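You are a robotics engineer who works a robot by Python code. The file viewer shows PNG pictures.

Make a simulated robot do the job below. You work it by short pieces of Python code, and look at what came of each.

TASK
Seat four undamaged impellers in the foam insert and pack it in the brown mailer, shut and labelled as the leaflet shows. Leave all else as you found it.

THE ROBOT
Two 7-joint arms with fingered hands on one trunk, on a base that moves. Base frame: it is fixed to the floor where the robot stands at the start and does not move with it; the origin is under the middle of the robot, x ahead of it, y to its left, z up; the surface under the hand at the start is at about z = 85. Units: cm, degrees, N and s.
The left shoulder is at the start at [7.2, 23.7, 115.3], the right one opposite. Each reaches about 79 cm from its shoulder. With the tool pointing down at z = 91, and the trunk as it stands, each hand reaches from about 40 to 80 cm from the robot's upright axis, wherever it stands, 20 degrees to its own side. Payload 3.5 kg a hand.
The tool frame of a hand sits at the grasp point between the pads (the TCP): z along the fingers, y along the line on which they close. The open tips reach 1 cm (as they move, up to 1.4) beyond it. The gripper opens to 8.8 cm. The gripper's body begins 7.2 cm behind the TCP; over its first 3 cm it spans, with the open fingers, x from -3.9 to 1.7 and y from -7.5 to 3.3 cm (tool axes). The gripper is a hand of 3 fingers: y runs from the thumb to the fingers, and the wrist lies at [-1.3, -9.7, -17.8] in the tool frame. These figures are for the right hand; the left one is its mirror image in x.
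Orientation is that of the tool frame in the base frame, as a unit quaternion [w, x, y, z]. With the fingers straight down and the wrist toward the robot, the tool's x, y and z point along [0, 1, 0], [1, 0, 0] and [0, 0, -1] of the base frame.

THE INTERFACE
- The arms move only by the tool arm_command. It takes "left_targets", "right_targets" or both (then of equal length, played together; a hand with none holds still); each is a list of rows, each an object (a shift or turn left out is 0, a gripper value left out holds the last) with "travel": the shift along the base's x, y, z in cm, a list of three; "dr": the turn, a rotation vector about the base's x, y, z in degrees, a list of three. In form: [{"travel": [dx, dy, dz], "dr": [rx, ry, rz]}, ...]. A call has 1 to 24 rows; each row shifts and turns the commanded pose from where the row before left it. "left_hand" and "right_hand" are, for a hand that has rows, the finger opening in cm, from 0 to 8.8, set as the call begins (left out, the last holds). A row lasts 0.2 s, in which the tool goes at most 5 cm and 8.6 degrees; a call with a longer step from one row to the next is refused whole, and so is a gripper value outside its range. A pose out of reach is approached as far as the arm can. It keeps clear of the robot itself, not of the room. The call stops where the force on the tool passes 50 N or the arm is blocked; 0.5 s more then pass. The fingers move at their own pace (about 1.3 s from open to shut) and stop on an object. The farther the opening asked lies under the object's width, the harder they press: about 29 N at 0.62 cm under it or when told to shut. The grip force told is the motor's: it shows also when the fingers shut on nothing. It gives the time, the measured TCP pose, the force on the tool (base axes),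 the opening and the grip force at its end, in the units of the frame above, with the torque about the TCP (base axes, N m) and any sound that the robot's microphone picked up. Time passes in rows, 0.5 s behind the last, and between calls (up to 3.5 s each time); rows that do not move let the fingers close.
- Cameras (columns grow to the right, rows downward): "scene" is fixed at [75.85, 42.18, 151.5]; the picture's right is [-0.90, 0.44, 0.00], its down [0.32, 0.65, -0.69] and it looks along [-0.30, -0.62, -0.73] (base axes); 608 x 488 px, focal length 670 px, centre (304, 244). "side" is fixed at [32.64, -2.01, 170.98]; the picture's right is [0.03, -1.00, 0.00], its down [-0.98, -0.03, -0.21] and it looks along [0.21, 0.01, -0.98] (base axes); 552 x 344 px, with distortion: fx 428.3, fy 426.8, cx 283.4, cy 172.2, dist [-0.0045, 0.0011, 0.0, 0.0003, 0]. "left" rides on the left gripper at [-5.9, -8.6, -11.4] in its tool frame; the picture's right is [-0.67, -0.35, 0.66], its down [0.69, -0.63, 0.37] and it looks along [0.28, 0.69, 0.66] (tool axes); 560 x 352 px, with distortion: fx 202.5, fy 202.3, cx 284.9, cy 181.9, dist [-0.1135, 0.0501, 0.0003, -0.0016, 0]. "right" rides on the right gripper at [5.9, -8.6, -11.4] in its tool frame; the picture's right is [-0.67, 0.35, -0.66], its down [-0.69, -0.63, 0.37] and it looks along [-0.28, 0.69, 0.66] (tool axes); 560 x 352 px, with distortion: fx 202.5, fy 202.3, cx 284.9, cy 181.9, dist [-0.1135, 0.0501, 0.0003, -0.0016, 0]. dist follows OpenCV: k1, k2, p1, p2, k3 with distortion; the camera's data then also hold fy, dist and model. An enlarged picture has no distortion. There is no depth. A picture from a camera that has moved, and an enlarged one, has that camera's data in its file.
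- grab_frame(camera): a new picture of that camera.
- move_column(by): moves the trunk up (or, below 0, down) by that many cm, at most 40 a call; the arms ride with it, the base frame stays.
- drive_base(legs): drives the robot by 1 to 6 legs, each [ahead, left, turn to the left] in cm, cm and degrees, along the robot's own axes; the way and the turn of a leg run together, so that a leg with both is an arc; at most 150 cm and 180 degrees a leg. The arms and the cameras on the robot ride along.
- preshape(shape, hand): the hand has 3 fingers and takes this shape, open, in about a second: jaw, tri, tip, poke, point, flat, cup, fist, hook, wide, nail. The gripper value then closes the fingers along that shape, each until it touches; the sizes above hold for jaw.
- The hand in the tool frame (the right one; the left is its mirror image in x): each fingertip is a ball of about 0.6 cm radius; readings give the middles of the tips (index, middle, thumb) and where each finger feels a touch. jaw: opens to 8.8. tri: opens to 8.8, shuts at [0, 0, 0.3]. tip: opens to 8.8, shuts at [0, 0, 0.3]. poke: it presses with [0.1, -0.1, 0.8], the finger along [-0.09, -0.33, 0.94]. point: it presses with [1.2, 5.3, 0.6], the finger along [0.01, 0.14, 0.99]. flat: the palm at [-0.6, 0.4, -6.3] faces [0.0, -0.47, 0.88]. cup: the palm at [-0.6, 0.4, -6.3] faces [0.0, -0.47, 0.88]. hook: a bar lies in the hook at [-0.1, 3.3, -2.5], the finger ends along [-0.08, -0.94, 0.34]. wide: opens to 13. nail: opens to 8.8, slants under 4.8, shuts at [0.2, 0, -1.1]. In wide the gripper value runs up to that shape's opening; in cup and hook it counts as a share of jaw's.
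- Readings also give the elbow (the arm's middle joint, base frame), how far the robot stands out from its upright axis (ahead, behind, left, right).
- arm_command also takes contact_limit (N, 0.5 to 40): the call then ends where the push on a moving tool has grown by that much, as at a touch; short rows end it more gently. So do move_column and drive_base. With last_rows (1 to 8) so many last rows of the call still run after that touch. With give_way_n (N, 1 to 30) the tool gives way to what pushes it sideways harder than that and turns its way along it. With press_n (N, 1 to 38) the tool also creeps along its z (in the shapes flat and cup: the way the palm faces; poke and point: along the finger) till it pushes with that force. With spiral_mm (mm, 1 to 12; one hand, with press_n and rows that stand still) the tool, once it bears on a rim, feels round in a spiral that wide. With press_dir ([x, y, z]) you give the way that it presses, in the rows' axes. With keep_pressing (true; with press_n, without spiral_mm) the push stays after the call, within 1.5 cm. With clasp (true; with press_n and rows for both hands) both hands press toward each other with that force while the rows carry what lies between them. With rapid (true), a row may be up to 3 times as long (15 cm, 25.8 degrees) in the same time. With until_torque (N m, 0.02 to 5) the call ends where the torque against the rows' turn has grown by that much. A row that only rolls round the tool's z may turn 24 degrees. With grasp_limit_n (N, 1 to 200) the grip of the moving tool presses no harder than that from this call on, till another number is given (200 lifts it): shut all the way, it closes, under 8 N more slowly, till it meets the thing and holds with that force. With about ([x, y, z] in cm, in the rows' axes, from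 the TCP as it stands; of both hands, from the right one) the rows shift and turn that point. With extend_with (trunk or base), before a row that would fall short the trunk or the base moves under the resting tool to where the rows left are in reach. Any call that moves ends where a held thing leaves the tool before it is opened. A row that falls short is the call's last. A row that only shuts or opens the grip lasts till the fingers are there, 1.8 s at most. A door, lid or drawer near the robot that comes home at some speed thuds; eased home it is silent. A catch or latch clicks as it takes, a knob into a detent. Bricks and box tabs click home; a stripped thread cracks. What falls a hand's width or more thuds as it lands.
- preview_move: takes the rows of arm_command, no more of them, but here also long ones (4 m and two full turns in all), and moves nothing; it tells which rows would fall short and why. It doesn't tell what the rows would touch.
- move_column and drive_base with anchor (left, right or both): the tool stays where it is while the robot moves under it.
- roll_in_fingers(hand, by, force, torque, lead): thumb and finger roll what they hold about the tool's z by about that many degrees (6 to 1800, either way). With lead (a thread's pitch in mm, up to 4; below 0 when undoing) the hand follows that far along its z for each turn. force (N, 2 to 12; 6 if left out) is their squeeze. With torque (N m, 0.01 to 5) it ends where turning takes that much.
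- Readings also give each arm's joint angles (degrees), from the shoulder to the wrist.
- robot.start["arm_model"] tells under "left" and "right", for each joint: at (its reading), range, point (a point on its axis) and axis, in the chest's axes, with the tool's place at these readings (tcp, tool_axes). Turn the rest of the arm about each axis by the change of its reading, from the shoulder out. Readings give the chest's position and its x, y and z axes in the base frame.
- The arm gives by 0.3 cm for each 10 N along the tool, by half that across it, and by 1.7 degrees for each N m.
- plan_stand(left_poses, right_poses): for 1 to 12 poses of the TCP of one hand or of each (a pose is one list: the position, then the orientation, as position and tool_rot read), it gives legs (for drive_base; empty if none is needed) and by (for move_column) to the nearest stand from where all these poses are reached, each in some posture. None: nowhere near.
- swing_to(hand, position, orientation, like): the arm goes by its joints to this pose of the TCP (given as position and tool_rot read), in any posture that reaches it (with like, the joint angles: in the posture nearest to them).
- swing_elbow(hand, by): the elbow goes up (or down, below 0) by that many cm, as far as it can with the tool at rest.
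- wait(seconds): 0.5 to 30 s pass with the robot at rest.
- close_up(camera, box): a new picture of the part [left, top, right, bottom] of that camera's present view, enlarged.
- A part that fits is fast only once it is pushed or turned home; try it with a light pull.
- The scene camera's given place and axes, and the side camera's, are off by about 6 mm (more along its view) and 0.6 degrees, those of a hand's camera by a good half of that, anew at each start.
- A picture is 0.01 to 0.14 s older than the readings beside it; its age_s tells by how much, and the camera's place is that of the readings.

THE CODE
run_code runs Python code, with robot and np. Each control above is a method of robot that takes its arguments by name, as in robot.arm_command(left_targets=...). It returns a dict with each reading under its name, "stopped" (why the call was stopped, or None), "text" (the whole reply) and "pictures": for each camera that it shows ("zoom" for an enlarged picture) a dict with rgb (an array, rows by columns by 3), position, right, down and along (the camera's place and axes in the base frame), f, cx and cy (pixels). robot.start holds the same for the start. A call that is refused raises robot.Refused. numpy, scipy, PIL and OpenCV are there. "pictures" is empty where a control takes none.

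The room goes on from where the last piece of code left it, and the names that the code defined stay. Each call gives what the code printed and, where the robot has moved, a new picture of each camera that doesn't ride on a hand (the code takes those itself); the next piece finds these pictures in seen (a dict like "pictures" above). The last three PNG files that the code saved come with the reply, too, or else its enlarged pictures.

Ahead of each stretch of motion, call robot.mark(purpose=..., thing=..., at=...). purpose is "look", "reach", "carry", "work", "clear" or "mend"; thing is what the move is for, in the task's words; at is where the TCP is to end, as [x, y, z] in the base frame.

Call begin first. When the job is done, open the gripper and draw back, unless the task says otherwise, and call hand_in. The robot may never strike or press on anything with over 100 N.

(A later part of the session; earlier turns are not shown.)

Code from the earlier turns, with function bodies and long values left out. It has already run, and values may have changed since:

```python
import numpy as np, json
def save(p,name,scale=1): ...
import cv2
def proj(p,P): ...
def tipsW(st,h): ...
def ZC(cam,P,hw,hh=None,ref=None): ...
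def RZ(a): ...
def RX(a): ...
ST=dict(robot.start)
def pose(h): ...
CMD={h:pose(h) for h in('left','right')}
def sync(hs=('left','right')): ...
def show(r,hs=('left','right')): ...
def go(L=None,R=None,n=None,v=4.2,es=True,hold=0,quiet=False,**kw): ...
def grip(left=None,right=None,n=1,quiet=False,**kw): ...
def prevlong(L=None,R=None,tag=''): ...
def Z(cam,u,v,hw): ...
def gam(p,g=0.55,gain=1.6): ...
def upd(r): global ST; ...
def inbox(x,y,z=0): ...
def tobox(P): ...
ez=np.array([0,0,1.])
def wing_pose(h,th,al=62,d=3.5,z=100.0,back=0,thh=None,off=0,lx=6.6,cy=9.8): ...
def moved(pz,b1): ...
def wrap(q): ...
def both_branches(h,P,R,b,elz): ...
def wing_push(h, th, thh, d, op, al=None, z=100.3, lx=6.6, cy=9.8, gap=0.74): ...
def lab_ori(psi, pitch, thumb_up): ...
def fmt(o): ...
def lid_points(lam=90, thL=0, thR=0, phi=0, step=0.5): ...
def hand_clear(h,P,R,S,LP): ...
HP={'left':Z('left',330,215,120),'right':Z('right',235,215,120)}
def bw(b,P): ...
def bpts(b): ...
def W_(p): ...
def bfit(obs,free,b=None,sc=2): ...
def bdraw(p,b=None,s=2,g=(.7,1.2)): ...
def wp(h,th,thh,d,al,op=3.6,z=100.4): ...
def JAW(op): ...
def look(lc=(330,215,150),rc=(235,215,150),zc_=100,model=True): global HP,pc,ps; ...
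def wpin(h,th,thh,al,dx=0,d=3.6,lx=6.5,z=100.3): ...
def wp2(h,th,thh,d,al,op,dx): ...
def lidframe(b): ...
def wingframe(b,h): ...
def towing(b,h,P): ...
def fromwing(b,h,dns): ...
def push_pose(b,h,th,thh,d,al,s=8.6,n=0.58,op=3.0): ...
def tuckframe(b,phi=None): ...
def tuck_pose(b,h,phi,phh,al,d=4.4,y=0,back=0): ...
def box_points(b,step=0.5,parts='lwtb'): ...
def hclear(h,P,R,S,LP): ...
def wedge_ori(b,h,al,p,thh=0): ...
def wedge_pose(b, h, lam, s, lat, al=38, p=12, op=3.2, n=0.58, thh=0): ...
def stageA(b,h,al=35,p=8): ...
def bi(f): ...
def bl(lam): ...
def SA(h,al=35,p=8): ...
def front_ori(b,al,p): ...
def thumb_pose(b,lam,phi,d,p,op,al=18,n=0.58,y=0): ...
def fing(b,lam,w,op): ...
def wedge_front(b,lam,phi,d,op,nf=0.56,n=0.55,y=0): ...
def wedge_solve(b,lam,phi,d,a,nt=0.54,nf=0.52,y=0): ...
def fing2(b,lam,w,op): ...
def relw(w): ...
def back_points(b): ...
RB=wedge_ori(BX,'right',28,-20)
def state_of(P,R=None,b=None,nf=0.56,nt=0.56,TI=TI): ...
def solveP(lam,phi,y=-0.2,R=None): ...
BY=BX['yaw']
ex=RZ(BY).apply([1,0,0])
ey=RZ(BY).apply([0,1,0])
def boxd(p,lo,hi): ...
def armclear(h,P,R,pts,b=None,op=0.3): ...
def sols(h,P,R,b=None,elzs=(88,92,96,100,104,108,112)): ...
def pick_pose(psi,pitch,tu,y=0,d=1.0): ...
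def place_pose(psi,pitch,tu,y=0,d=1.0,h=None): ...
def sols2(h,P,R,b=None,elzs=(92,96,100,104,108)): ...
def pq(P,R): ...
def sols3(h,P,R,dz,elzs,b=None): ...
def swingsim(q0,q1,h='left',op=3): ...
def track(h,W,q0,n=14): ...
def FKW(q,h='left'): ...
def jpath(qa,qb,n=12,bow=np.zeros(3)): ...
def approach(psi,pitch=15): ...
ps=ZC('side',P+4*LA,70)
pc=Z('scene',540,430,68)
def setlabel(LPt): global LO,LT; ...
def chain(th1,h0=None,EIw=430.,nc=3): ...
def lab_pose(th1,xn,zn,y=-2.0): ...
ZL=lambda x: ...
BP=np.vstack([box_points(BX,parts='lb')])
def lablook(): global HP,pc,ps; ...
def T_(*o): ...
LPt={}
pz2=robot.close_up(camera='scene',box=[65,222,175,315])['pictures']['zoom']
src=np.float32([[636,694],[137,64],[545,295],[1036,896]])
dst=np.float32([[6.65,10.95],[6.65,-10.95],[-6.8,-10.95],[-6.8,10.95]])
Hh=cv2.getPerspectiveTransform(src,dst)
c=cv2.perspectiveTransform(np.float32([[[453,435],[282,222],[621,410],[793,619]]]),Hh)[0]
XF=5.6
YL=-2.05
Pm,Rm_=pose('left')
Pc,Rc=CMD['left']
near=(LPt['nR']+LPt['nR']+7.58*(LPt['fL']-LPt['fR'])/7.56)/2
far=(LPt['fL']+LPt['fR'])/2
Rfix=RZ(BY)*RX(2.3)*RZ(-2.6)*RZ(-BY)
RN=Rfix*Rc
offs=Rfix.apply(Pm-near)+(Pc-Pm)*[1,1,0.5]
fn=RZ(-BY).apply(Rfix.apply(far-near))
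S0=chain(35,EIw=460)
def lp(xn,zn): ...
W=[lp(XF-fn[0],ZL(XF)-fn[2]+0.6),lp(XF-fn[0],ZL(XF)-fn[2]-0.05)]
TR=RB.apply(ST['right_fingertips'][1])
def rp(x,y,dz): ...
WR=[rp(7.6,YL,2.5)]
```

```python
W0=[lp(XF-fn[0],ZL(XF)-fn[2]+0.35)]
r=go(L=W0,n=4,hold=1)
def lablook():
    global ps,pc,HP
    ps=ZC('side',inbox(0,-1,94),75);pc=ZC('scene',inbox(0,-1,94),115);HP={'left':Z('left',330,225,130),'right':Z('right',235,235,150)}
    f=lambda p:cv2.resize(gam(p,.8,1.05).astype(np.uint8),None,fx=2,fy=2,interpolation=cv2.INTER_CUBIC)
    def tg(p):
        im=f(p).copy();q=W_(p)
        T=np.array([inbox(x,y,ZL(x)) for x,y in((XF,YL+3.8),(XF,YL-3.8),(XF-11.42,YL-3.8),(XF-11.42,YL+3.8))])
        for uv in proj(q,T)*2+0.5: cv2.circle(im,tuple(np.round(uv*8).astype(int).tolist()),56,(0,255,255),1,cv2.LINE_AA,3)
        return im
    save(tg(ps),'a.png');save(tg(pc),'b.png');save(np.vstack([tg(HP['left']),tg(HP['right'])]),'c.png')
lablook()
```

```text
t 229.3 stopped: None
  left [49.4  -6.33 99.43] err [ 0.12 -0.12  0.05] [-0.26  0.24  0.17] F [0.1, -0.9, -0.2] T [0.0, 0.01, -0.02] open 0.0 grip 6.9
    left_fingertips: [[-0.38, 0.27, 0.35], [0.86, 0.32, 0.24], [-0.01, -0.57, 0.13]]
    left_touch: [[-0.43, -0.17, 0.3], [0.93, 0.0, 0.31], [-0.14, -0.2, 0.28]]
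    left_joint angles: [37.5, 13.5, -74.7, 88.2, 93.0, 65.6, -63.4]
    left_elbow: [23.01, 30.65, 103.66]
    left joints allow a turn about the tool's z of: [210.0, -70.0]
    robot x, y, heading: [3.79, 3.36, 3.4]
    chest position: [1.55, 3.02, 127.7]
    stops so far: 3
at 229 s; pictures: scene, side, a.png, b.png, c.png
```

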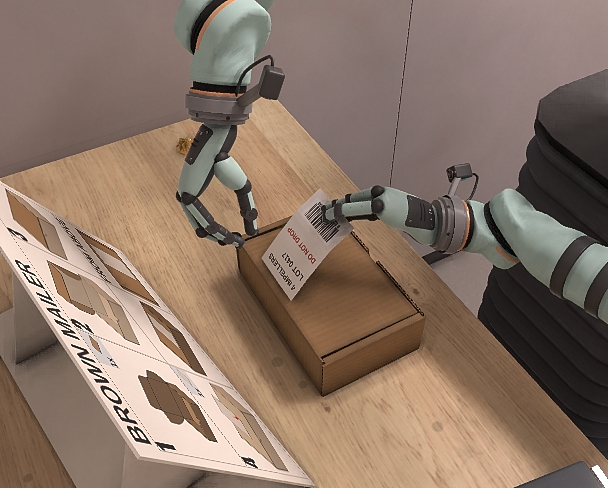

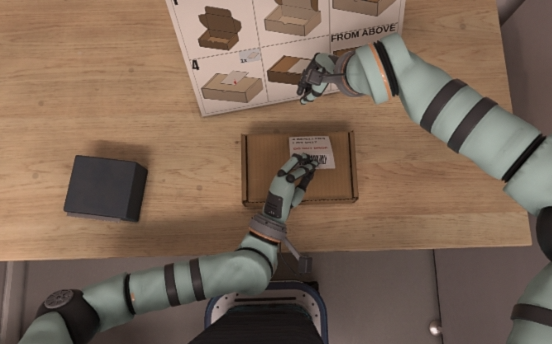

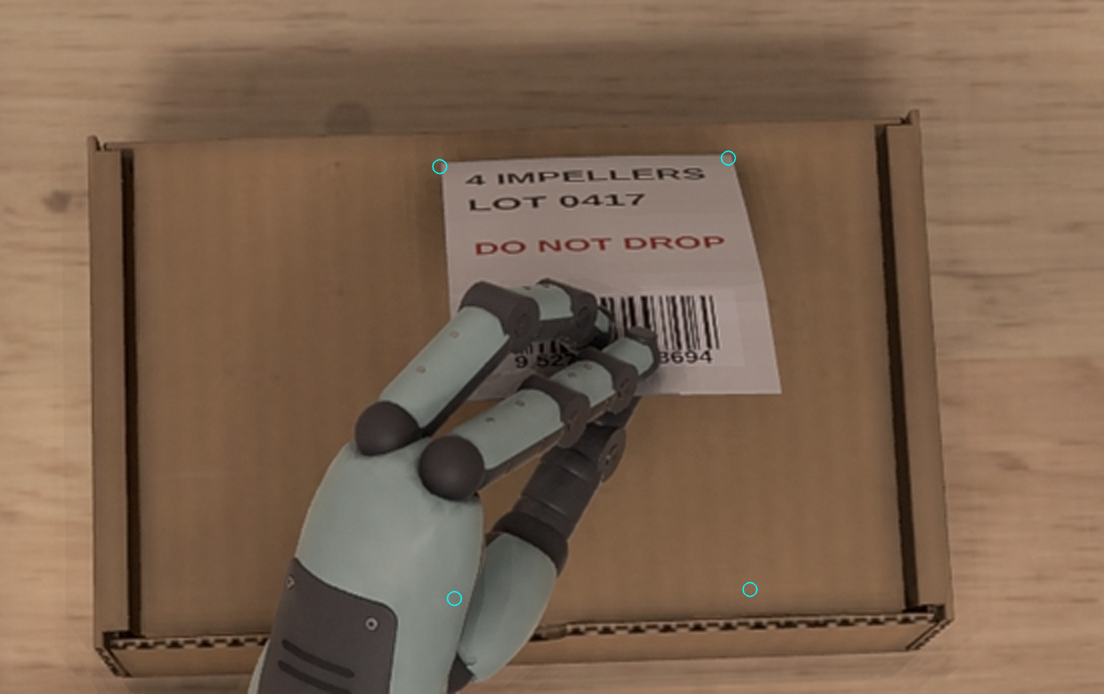

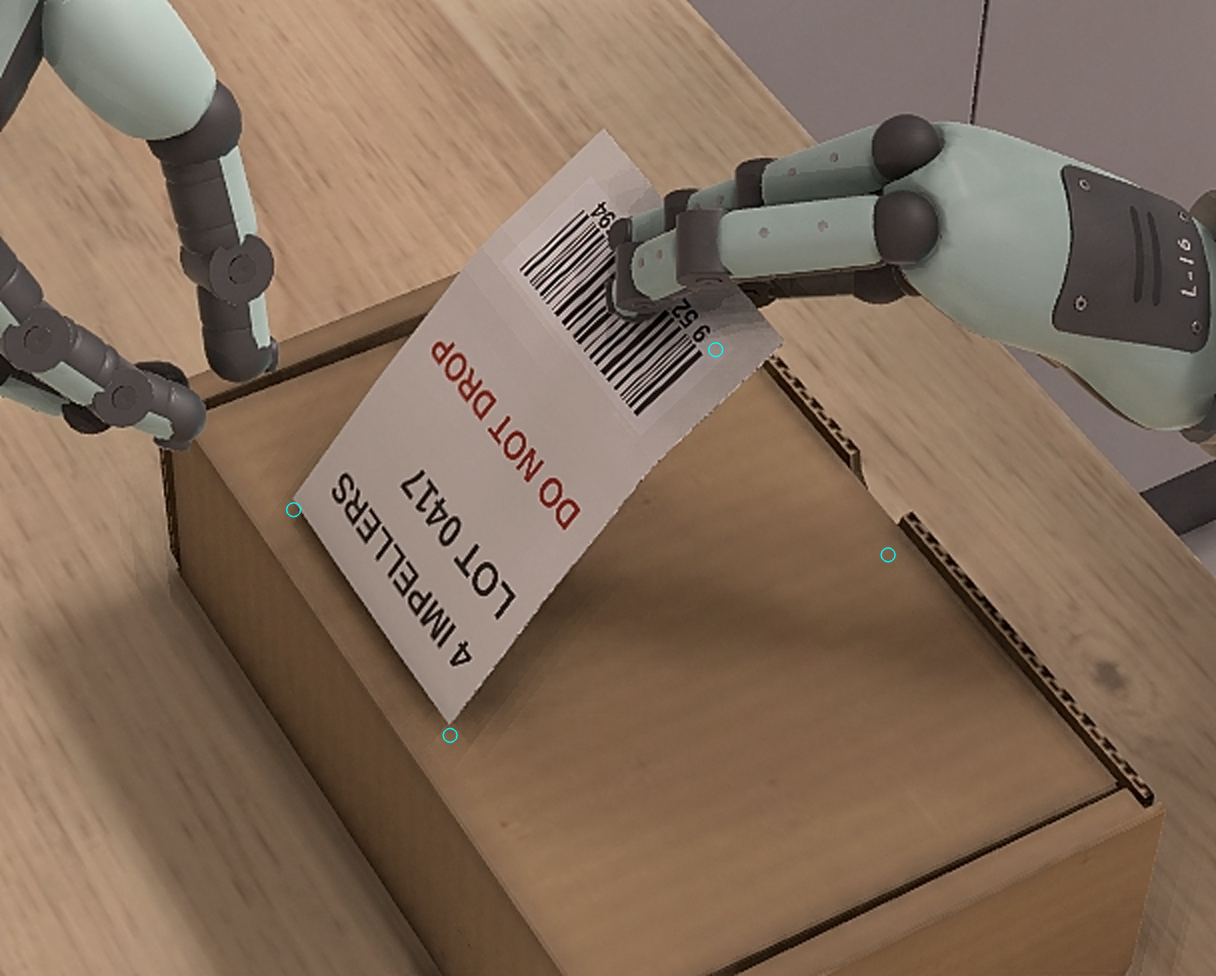

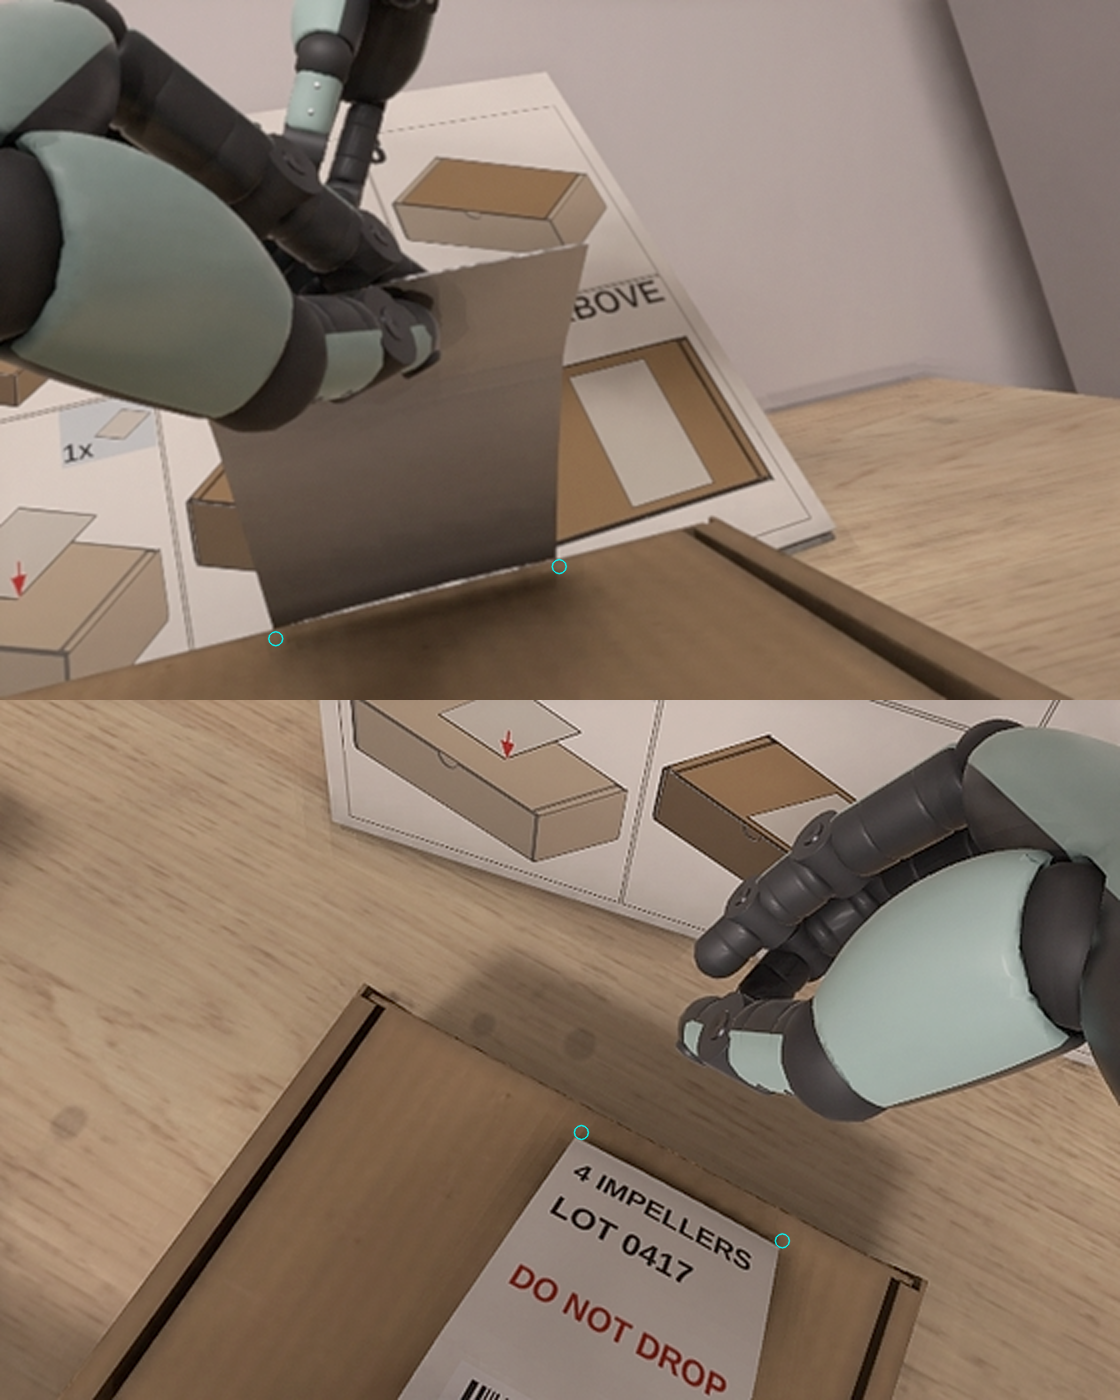

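```python
W=[lp(XF-fn[0],ZL(XF)-fn[2]-0.1)]
for h in(7.2,6.2,5,3.8,2.7):
    S=chain(35,h,EIw=460);xn=XF-S[-1,0]+0.05;W.append(lp(xn,ZL(xn)+h))
robot.mark(purpose='carry',thing='label',at=[float(x) for x in W[-1][0]])
r=go(L=W,R=[rp(7.6,YL,2.6)],n=12)
lablook()
```

```text
t 232.0 stopped: None
  left [46.57 -6.38 93.56] err [-0.06 -0.02  0.03] [ 0.14 -0.02  0.1 ] F [-0.5, 0.0, 0.2] T [0.03, 0.0, 0.0] open 0.0 grip 7.4
  right [57.89 -5.16 96.07] err [-0.2   0.17  0.21] [-0.17  0.17  0.09] F [0.4, 0.6, -0.3] T [0.0, -0.01, -0.02] open 0.5 grip 0.2
    left_fingertips: [[-0.54, 0.15, 0.31], [0.86, 0.32, 0.24], [0.02, -0.65, 0.32]]
    left_touch: [[-0.53, -0.19, 0.31], [0.9, 0.02, 0.36], [-0.08, -0.23, 0.25]]
    left_joint angles: [32.9, 10.6, -79.1, 79.2, 82.2, 68.4, -55.0]
    left_elbow: [20.54, 29.4, 102.1]
    right_fingertips: [[0.49, 0.74, 0.41], [-0.8, 0.73, 0.31], [0.03, -0.9, 0.21]]
    right_joint angles: [72.7, 48.0, -85.8, 80.0, -103.2, 45.7, -133.2]
    right_elbow: [35.28, -33.31, 124.37]
    left joints allow a turn about the tool's z of: [260.0, -80.0]
    right joints allow a turn about the tool's z of: [90.0, -20.0]
    robot x, y, heading: [3.79, 3.36, 3.4]
    chest position: [1.43, 3.12, 127.51]
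    stops so far: 3
at 232 s; pictures: scene, side, a.png, b.png, c.png
```

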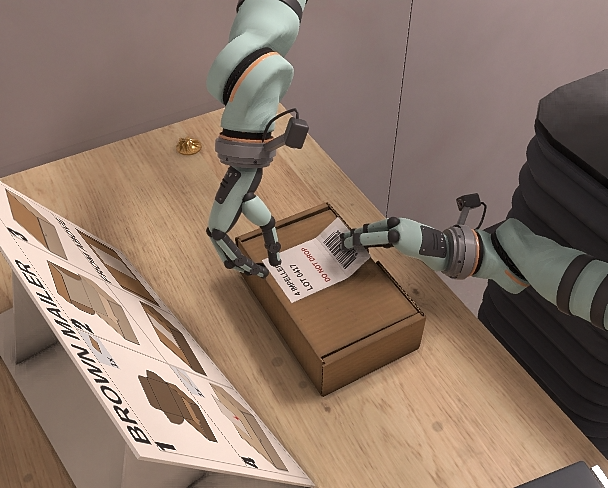

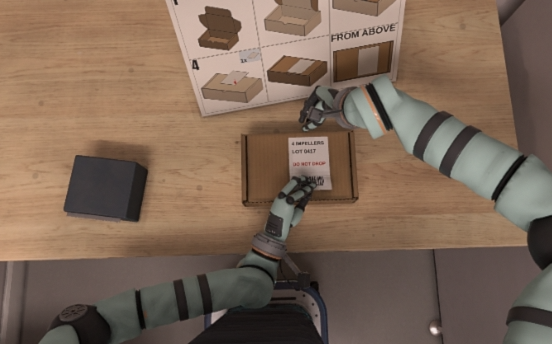

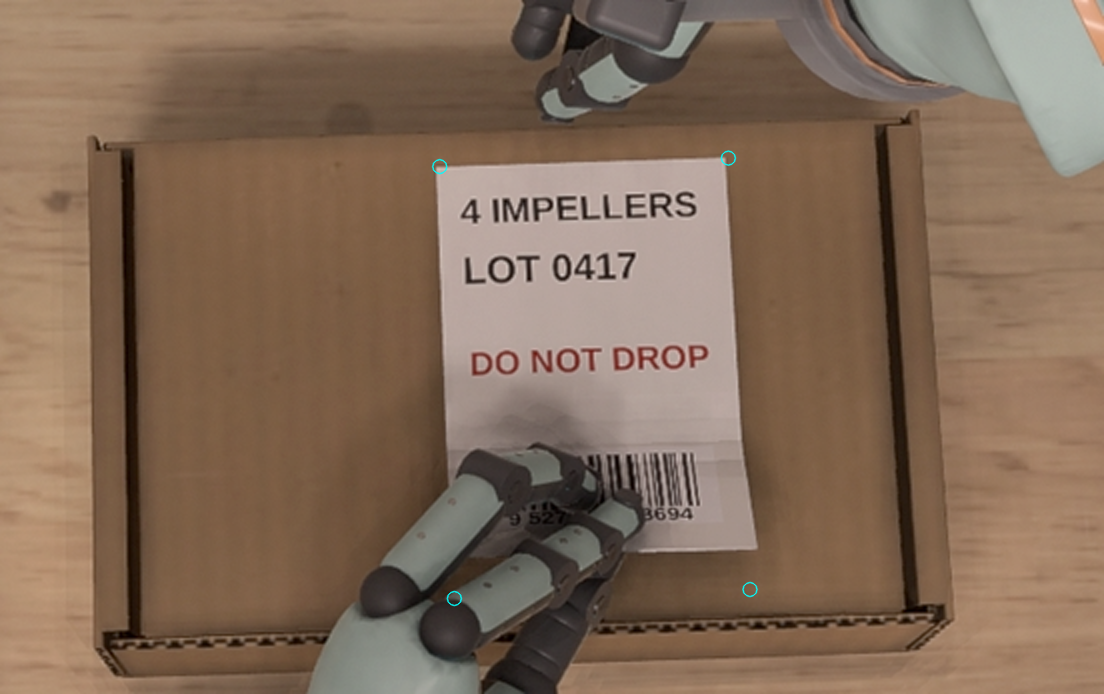

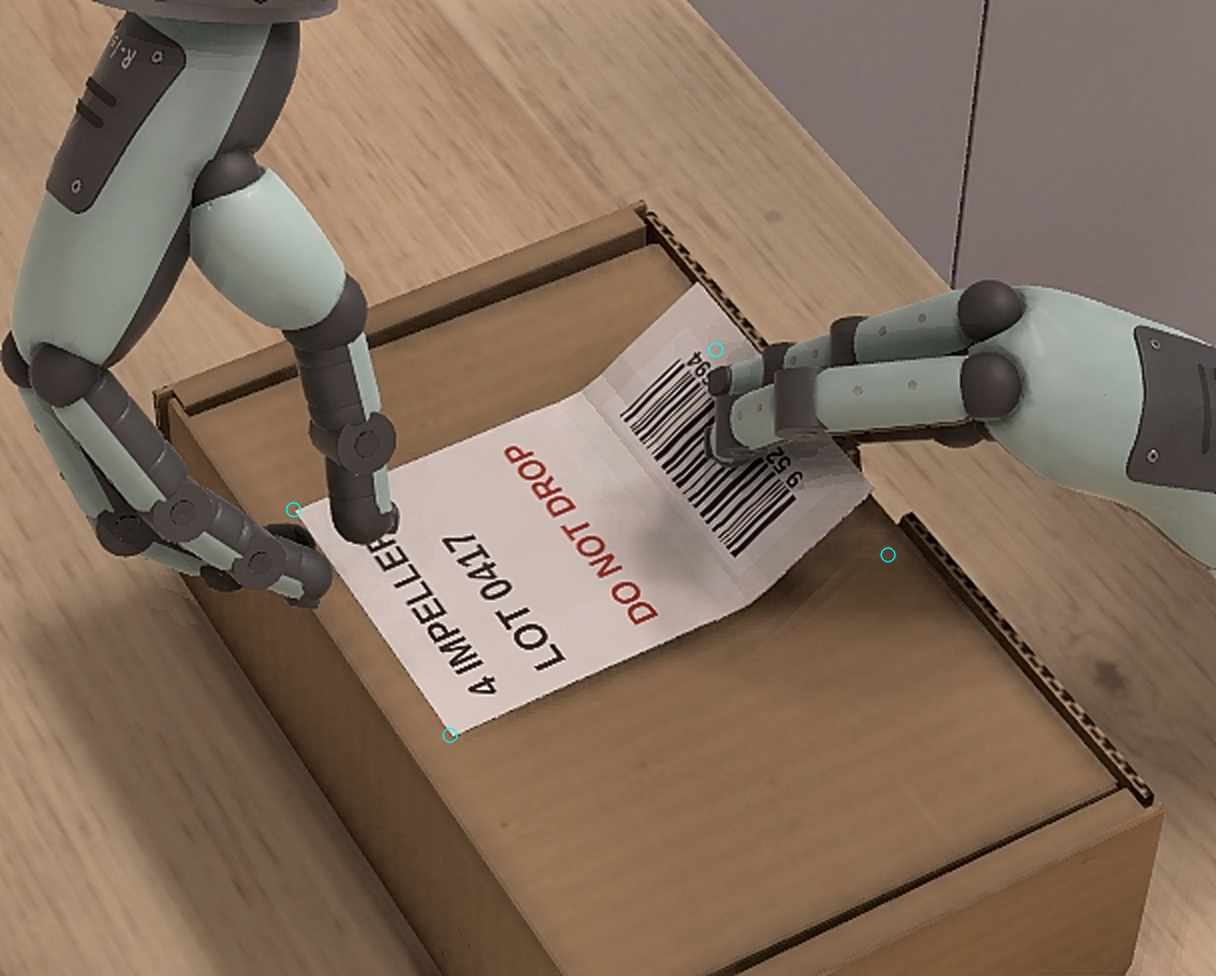

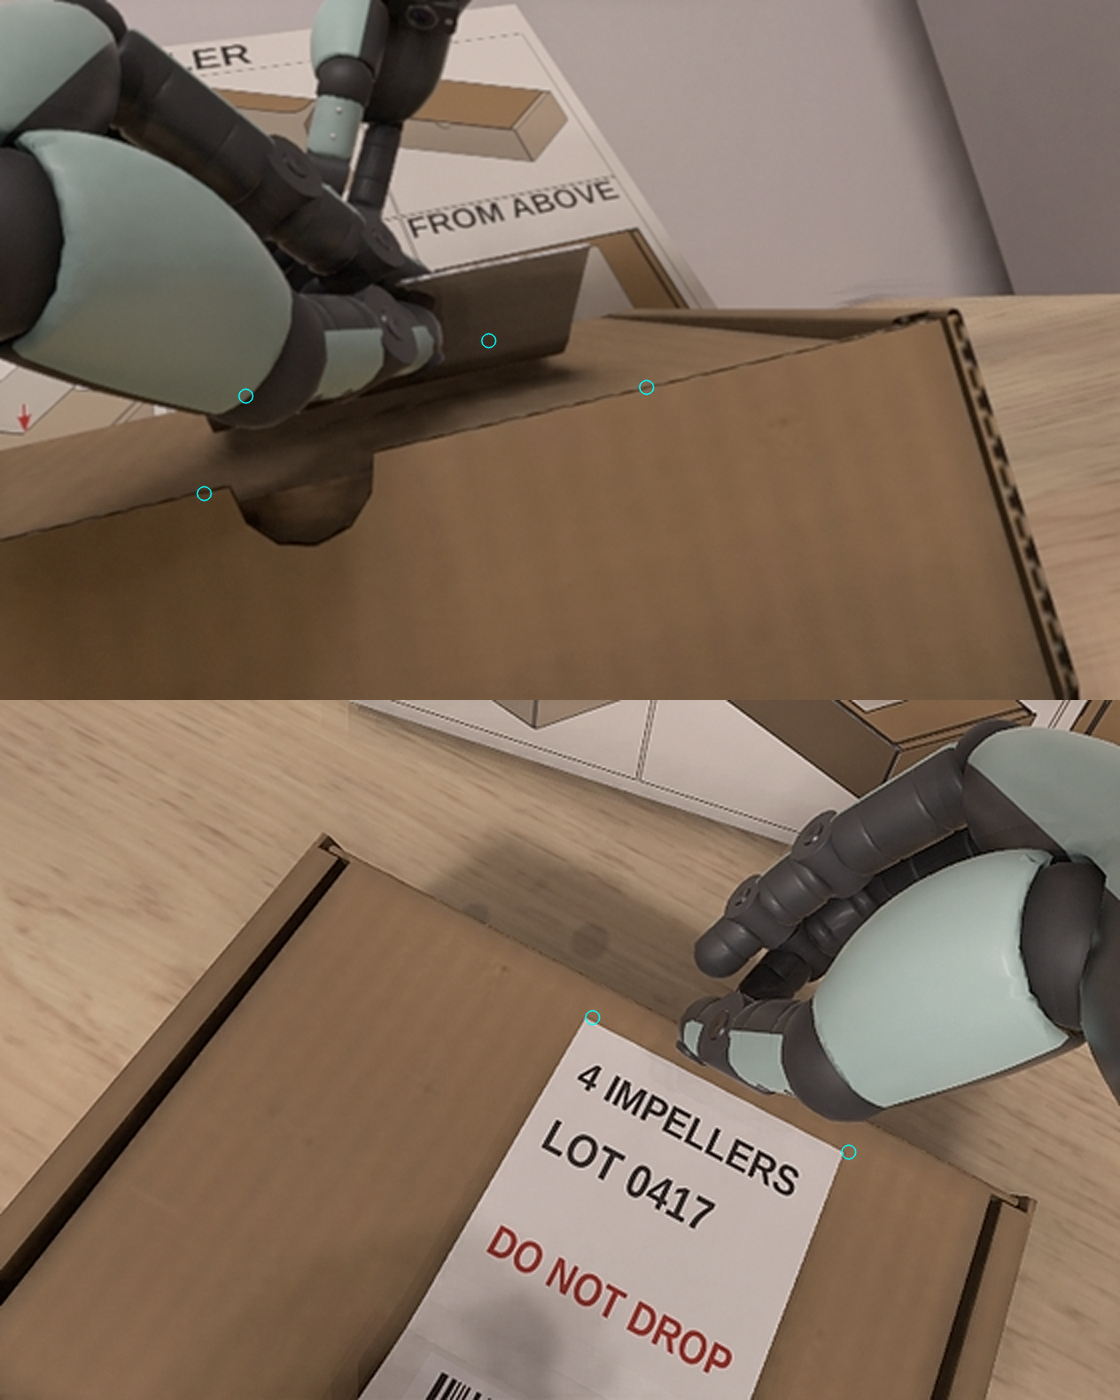

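```python
robot.mark(purpose='work',thing='label',at=[float(x) for x in rp(4.5,YL,0)[0]])
r=go(R=[rp(5.2,YL,1.2),rp(4.5,YL,0.15)],n=5,quiet=True)
r=upd(robot.arm_command(right_targets=[{'travel':[0,0,0]}]*4,press_n=4.5,press_dir=[0,0,-1],keep_pressing=True));show(r);sync(['right'])
print(np.round([tobox(t) for t in tipsW(ST,'right')],2))
lablook()
```

```text
t 234.8 stopped: None
  left [46.62 -6.41 93.53] err [-0.01 -0.05 -0.  ] [0.14 0.04 0.18] F [-1.4, 0.6, -0.4] T [0.04, 0.02, 0.01] open 0.0 grip 10.0
  right [55.02 -5.49 93.14] err [ 0.02  0.01 -0.16] [-0.18  0.14  0.17] F [0.5, 0.5, 3.8] T [-0.03, 0.03, 0.03] open 0.53 grip 0.0
    left_mean force: [0.47, 0.28, -1.52]
    left_fingertips: [[-0.43, 0.1, 0.26], [1.03, 0.4, 0.33], [-0.02, -0.58, 0.25]]
    left_touch: [[-0.4, -0.28, 0.3], [1.06, 0.06, 0.31], [0.02, -0.2, 0.26]]
    left_joint angles: [33.0, 10.5, -79.1, 79.0, 82.2, 68.3, -55.0]
    left_elbow: [20.54, 29.4, 102.1]
    right_mean force: [-0.12, 0.21, 1.71]
    right_still pressing with: 4.5
    right_fingertips: [[0.49, 0.74, 0.41], [-0.9, 0.52, 0.21], [0.03, -0.9, 0.21]]
    right_touch: [-, [-1.27, 1.06, 0.58], -]
    right_joint angles: [69.5, 49.6, -87.6, 85.9, -110.2, 41.6, -124.8]
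    right_elbow: [34.31, -34.53, 123.06]
    right joints allow a turn about the tool's z of: [100.0, -20.0]
    robot x, y, heading: [3.79, 3.36, 3.4]
    chest position: [1.46, 3.14, 127.51]
    stops so far: 3
[[ 4.69 -0.85 92.76]
 [ 4.34 -2.18 92.39]
 [ 3.15 -1.37 93.29]]
at 235 s; pictures: scene, side, a.png, b.png, c.png
```

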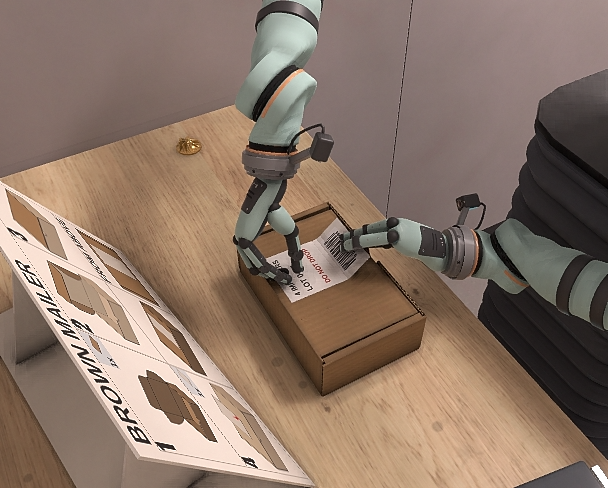

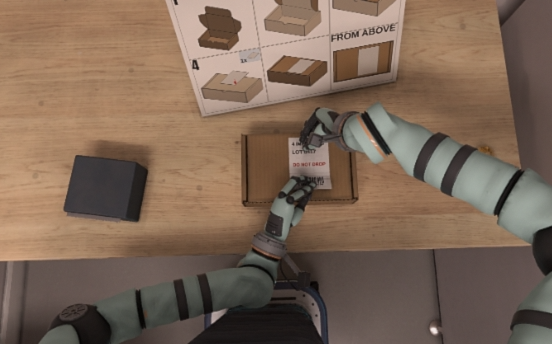

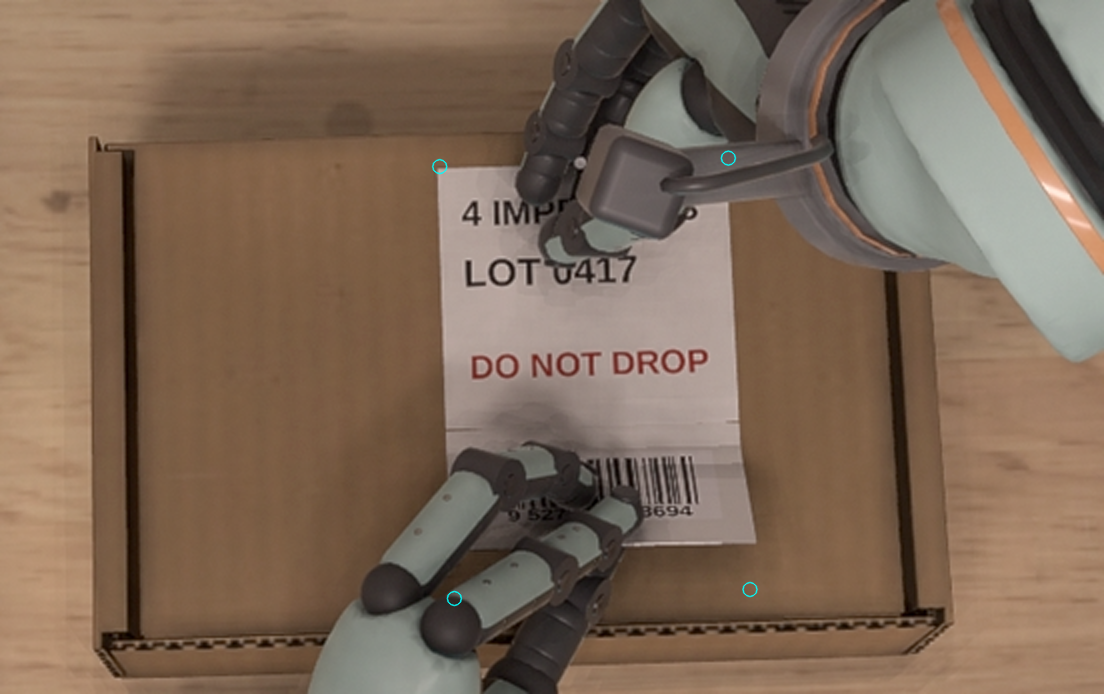

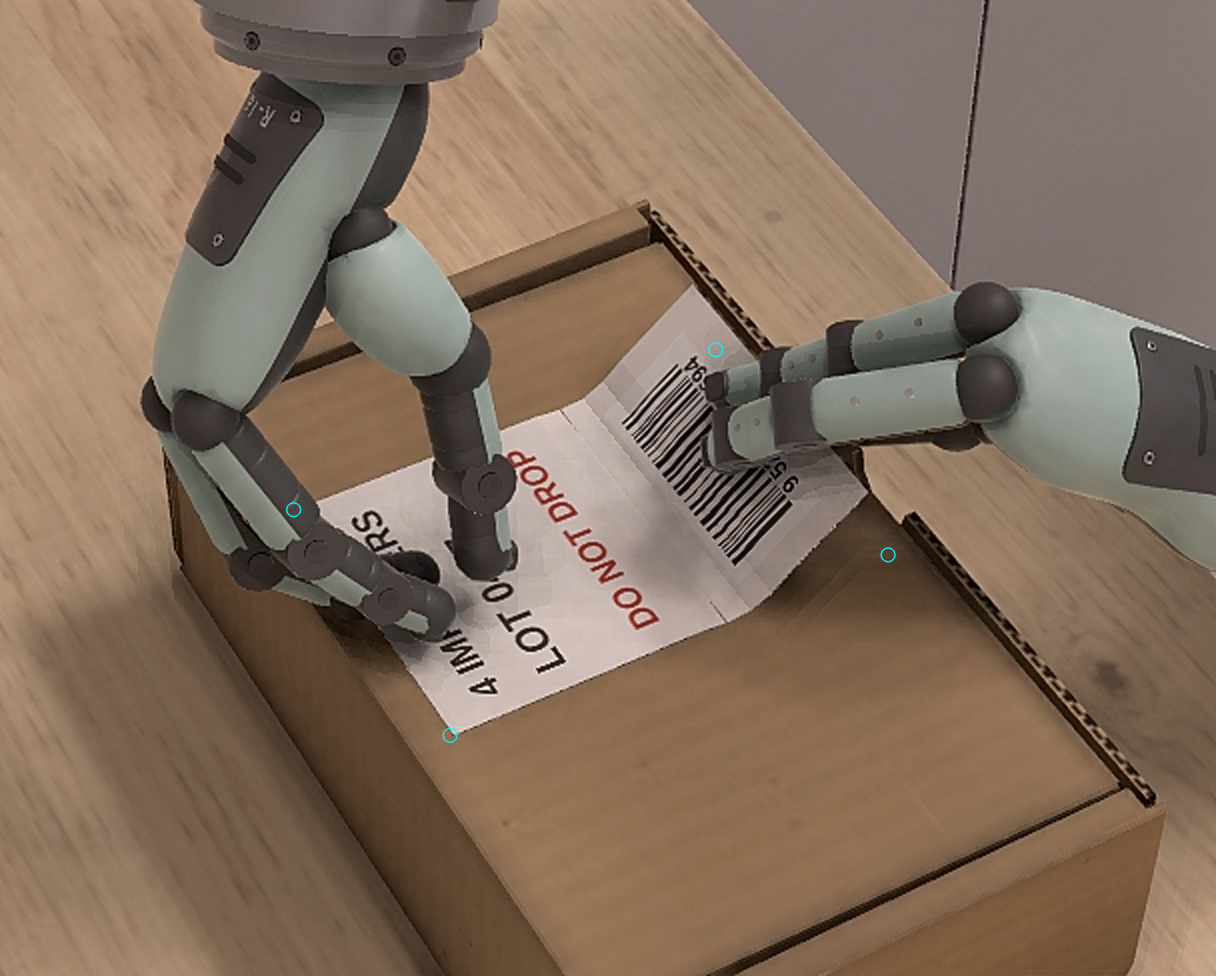

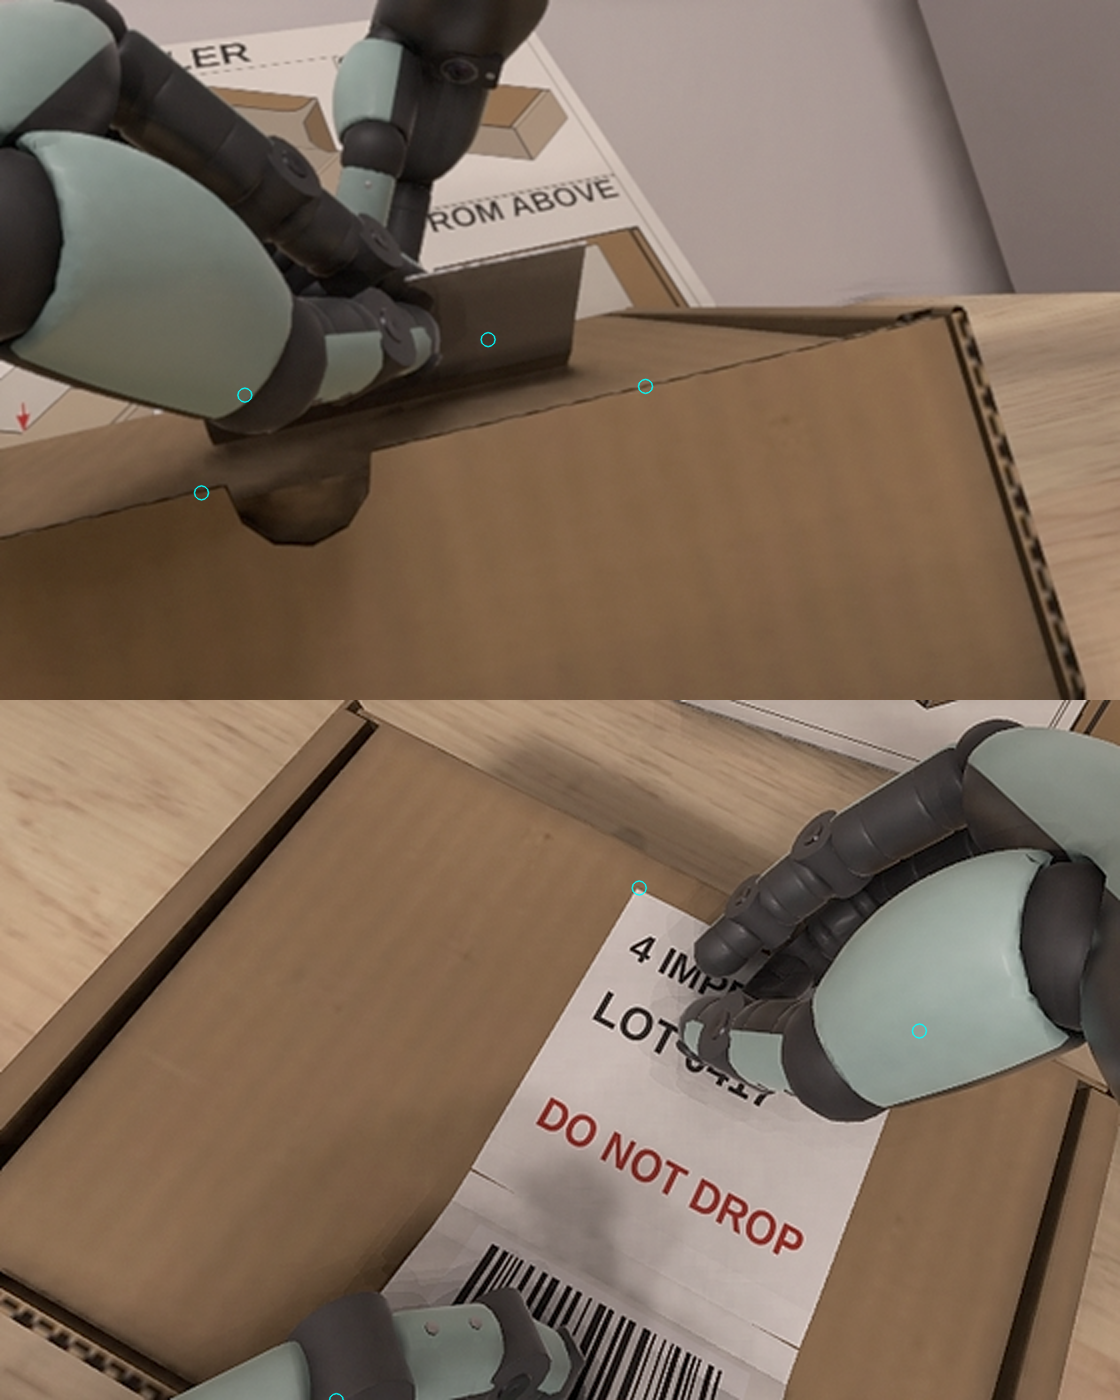

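```python
P,R=CMD['left']
W=[(P-1.2*ex+0.45*ez,R),(P-3.0*ex+0.9*ez+0.3*ey,R),(P-5.5*ex+3*ez+4*ey,R),(P-7*ex+8*ez+15*ey,R)]
print([hclear('left',*w,JAW(1.2),BP) for w in [(P,R)]+W]);prevlong(L=W)
robot.mark(purpose='clear',thing='label',at=[float(x) for x in W[-1][0]])
r=grip(left=1.1,quiet=True);print(r['stopped'],ST['left_opening'],ST.get('left_touch'))
r=go(L=W[:2],n=5);show(ST,['right'])
lablook()
```

```text
[(0.2, 6), (0.8, 5), (1.5, 5), (4.7, 5), (9.8, 5)]
 every row is in reach
None 1.63 [None, None, [0.34, -2.95, -1.29]]
t 237.8 stopped: None
  left [43.61 -6.11 94.42] err [-0.01  0.12 -0.01] [0.16 0.11 0.05] F [-1.2, -0.1, 0.1] T [-0.03, -0.01, 0.0] open 1.05 grip 0.1
    left_fingertips: [[-0.55, 1.13, 0.3], [0.89, 1.19, 0.23], [0.03, -1.16, 0.34]]
    left_joint angles: [29.9, 12.3, -80.0, 86.2, 81.7, 70.7, -61.0]
    left_elbow: [19.1, 30.77, 101.13]
    left joints allow a turn about the tool's z of: [320.0, -80.0]
    robot x, y, heading: [3.79, 3.36, 3.4]
    chest position: [1.41, 3.04, 127.68]
    stops so far: 3
t 237.8 stopped: None
  right [54.82 -5.4  93.33] err [-0.2   0.09  0.19] [0. 0. 0.] F [-0.9, 0.5, 5.1] T [-0.08, -0.06, -0.02] open 0.49 grip 0.0
    right_still pressing with: 4.5
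    right_fingertips: [[0.49, 0.74, 0.41], [-1.08, 1.01, 0.45], [0.03, -0.9, 0.21]]
    right_touch: [-, [-1.32, 1.46, 0.9], -]
    right_joint angles: [69.7, 49.7, -87.6, 86.0, -110.1, 41.8, -124.9]
    right_elbow: [34.29, -34.83, 123.27]
    left joints allow a turn about the tool's z of: [320.0, -80.0]
    robot x, y, heading: [3.79, 3.36, 3.4]
    chest position: [1.41, 3.04, 127.68]
    stops so far: 3
at 238 s; pictures: scene, side, a.png, b.png, c.png
```

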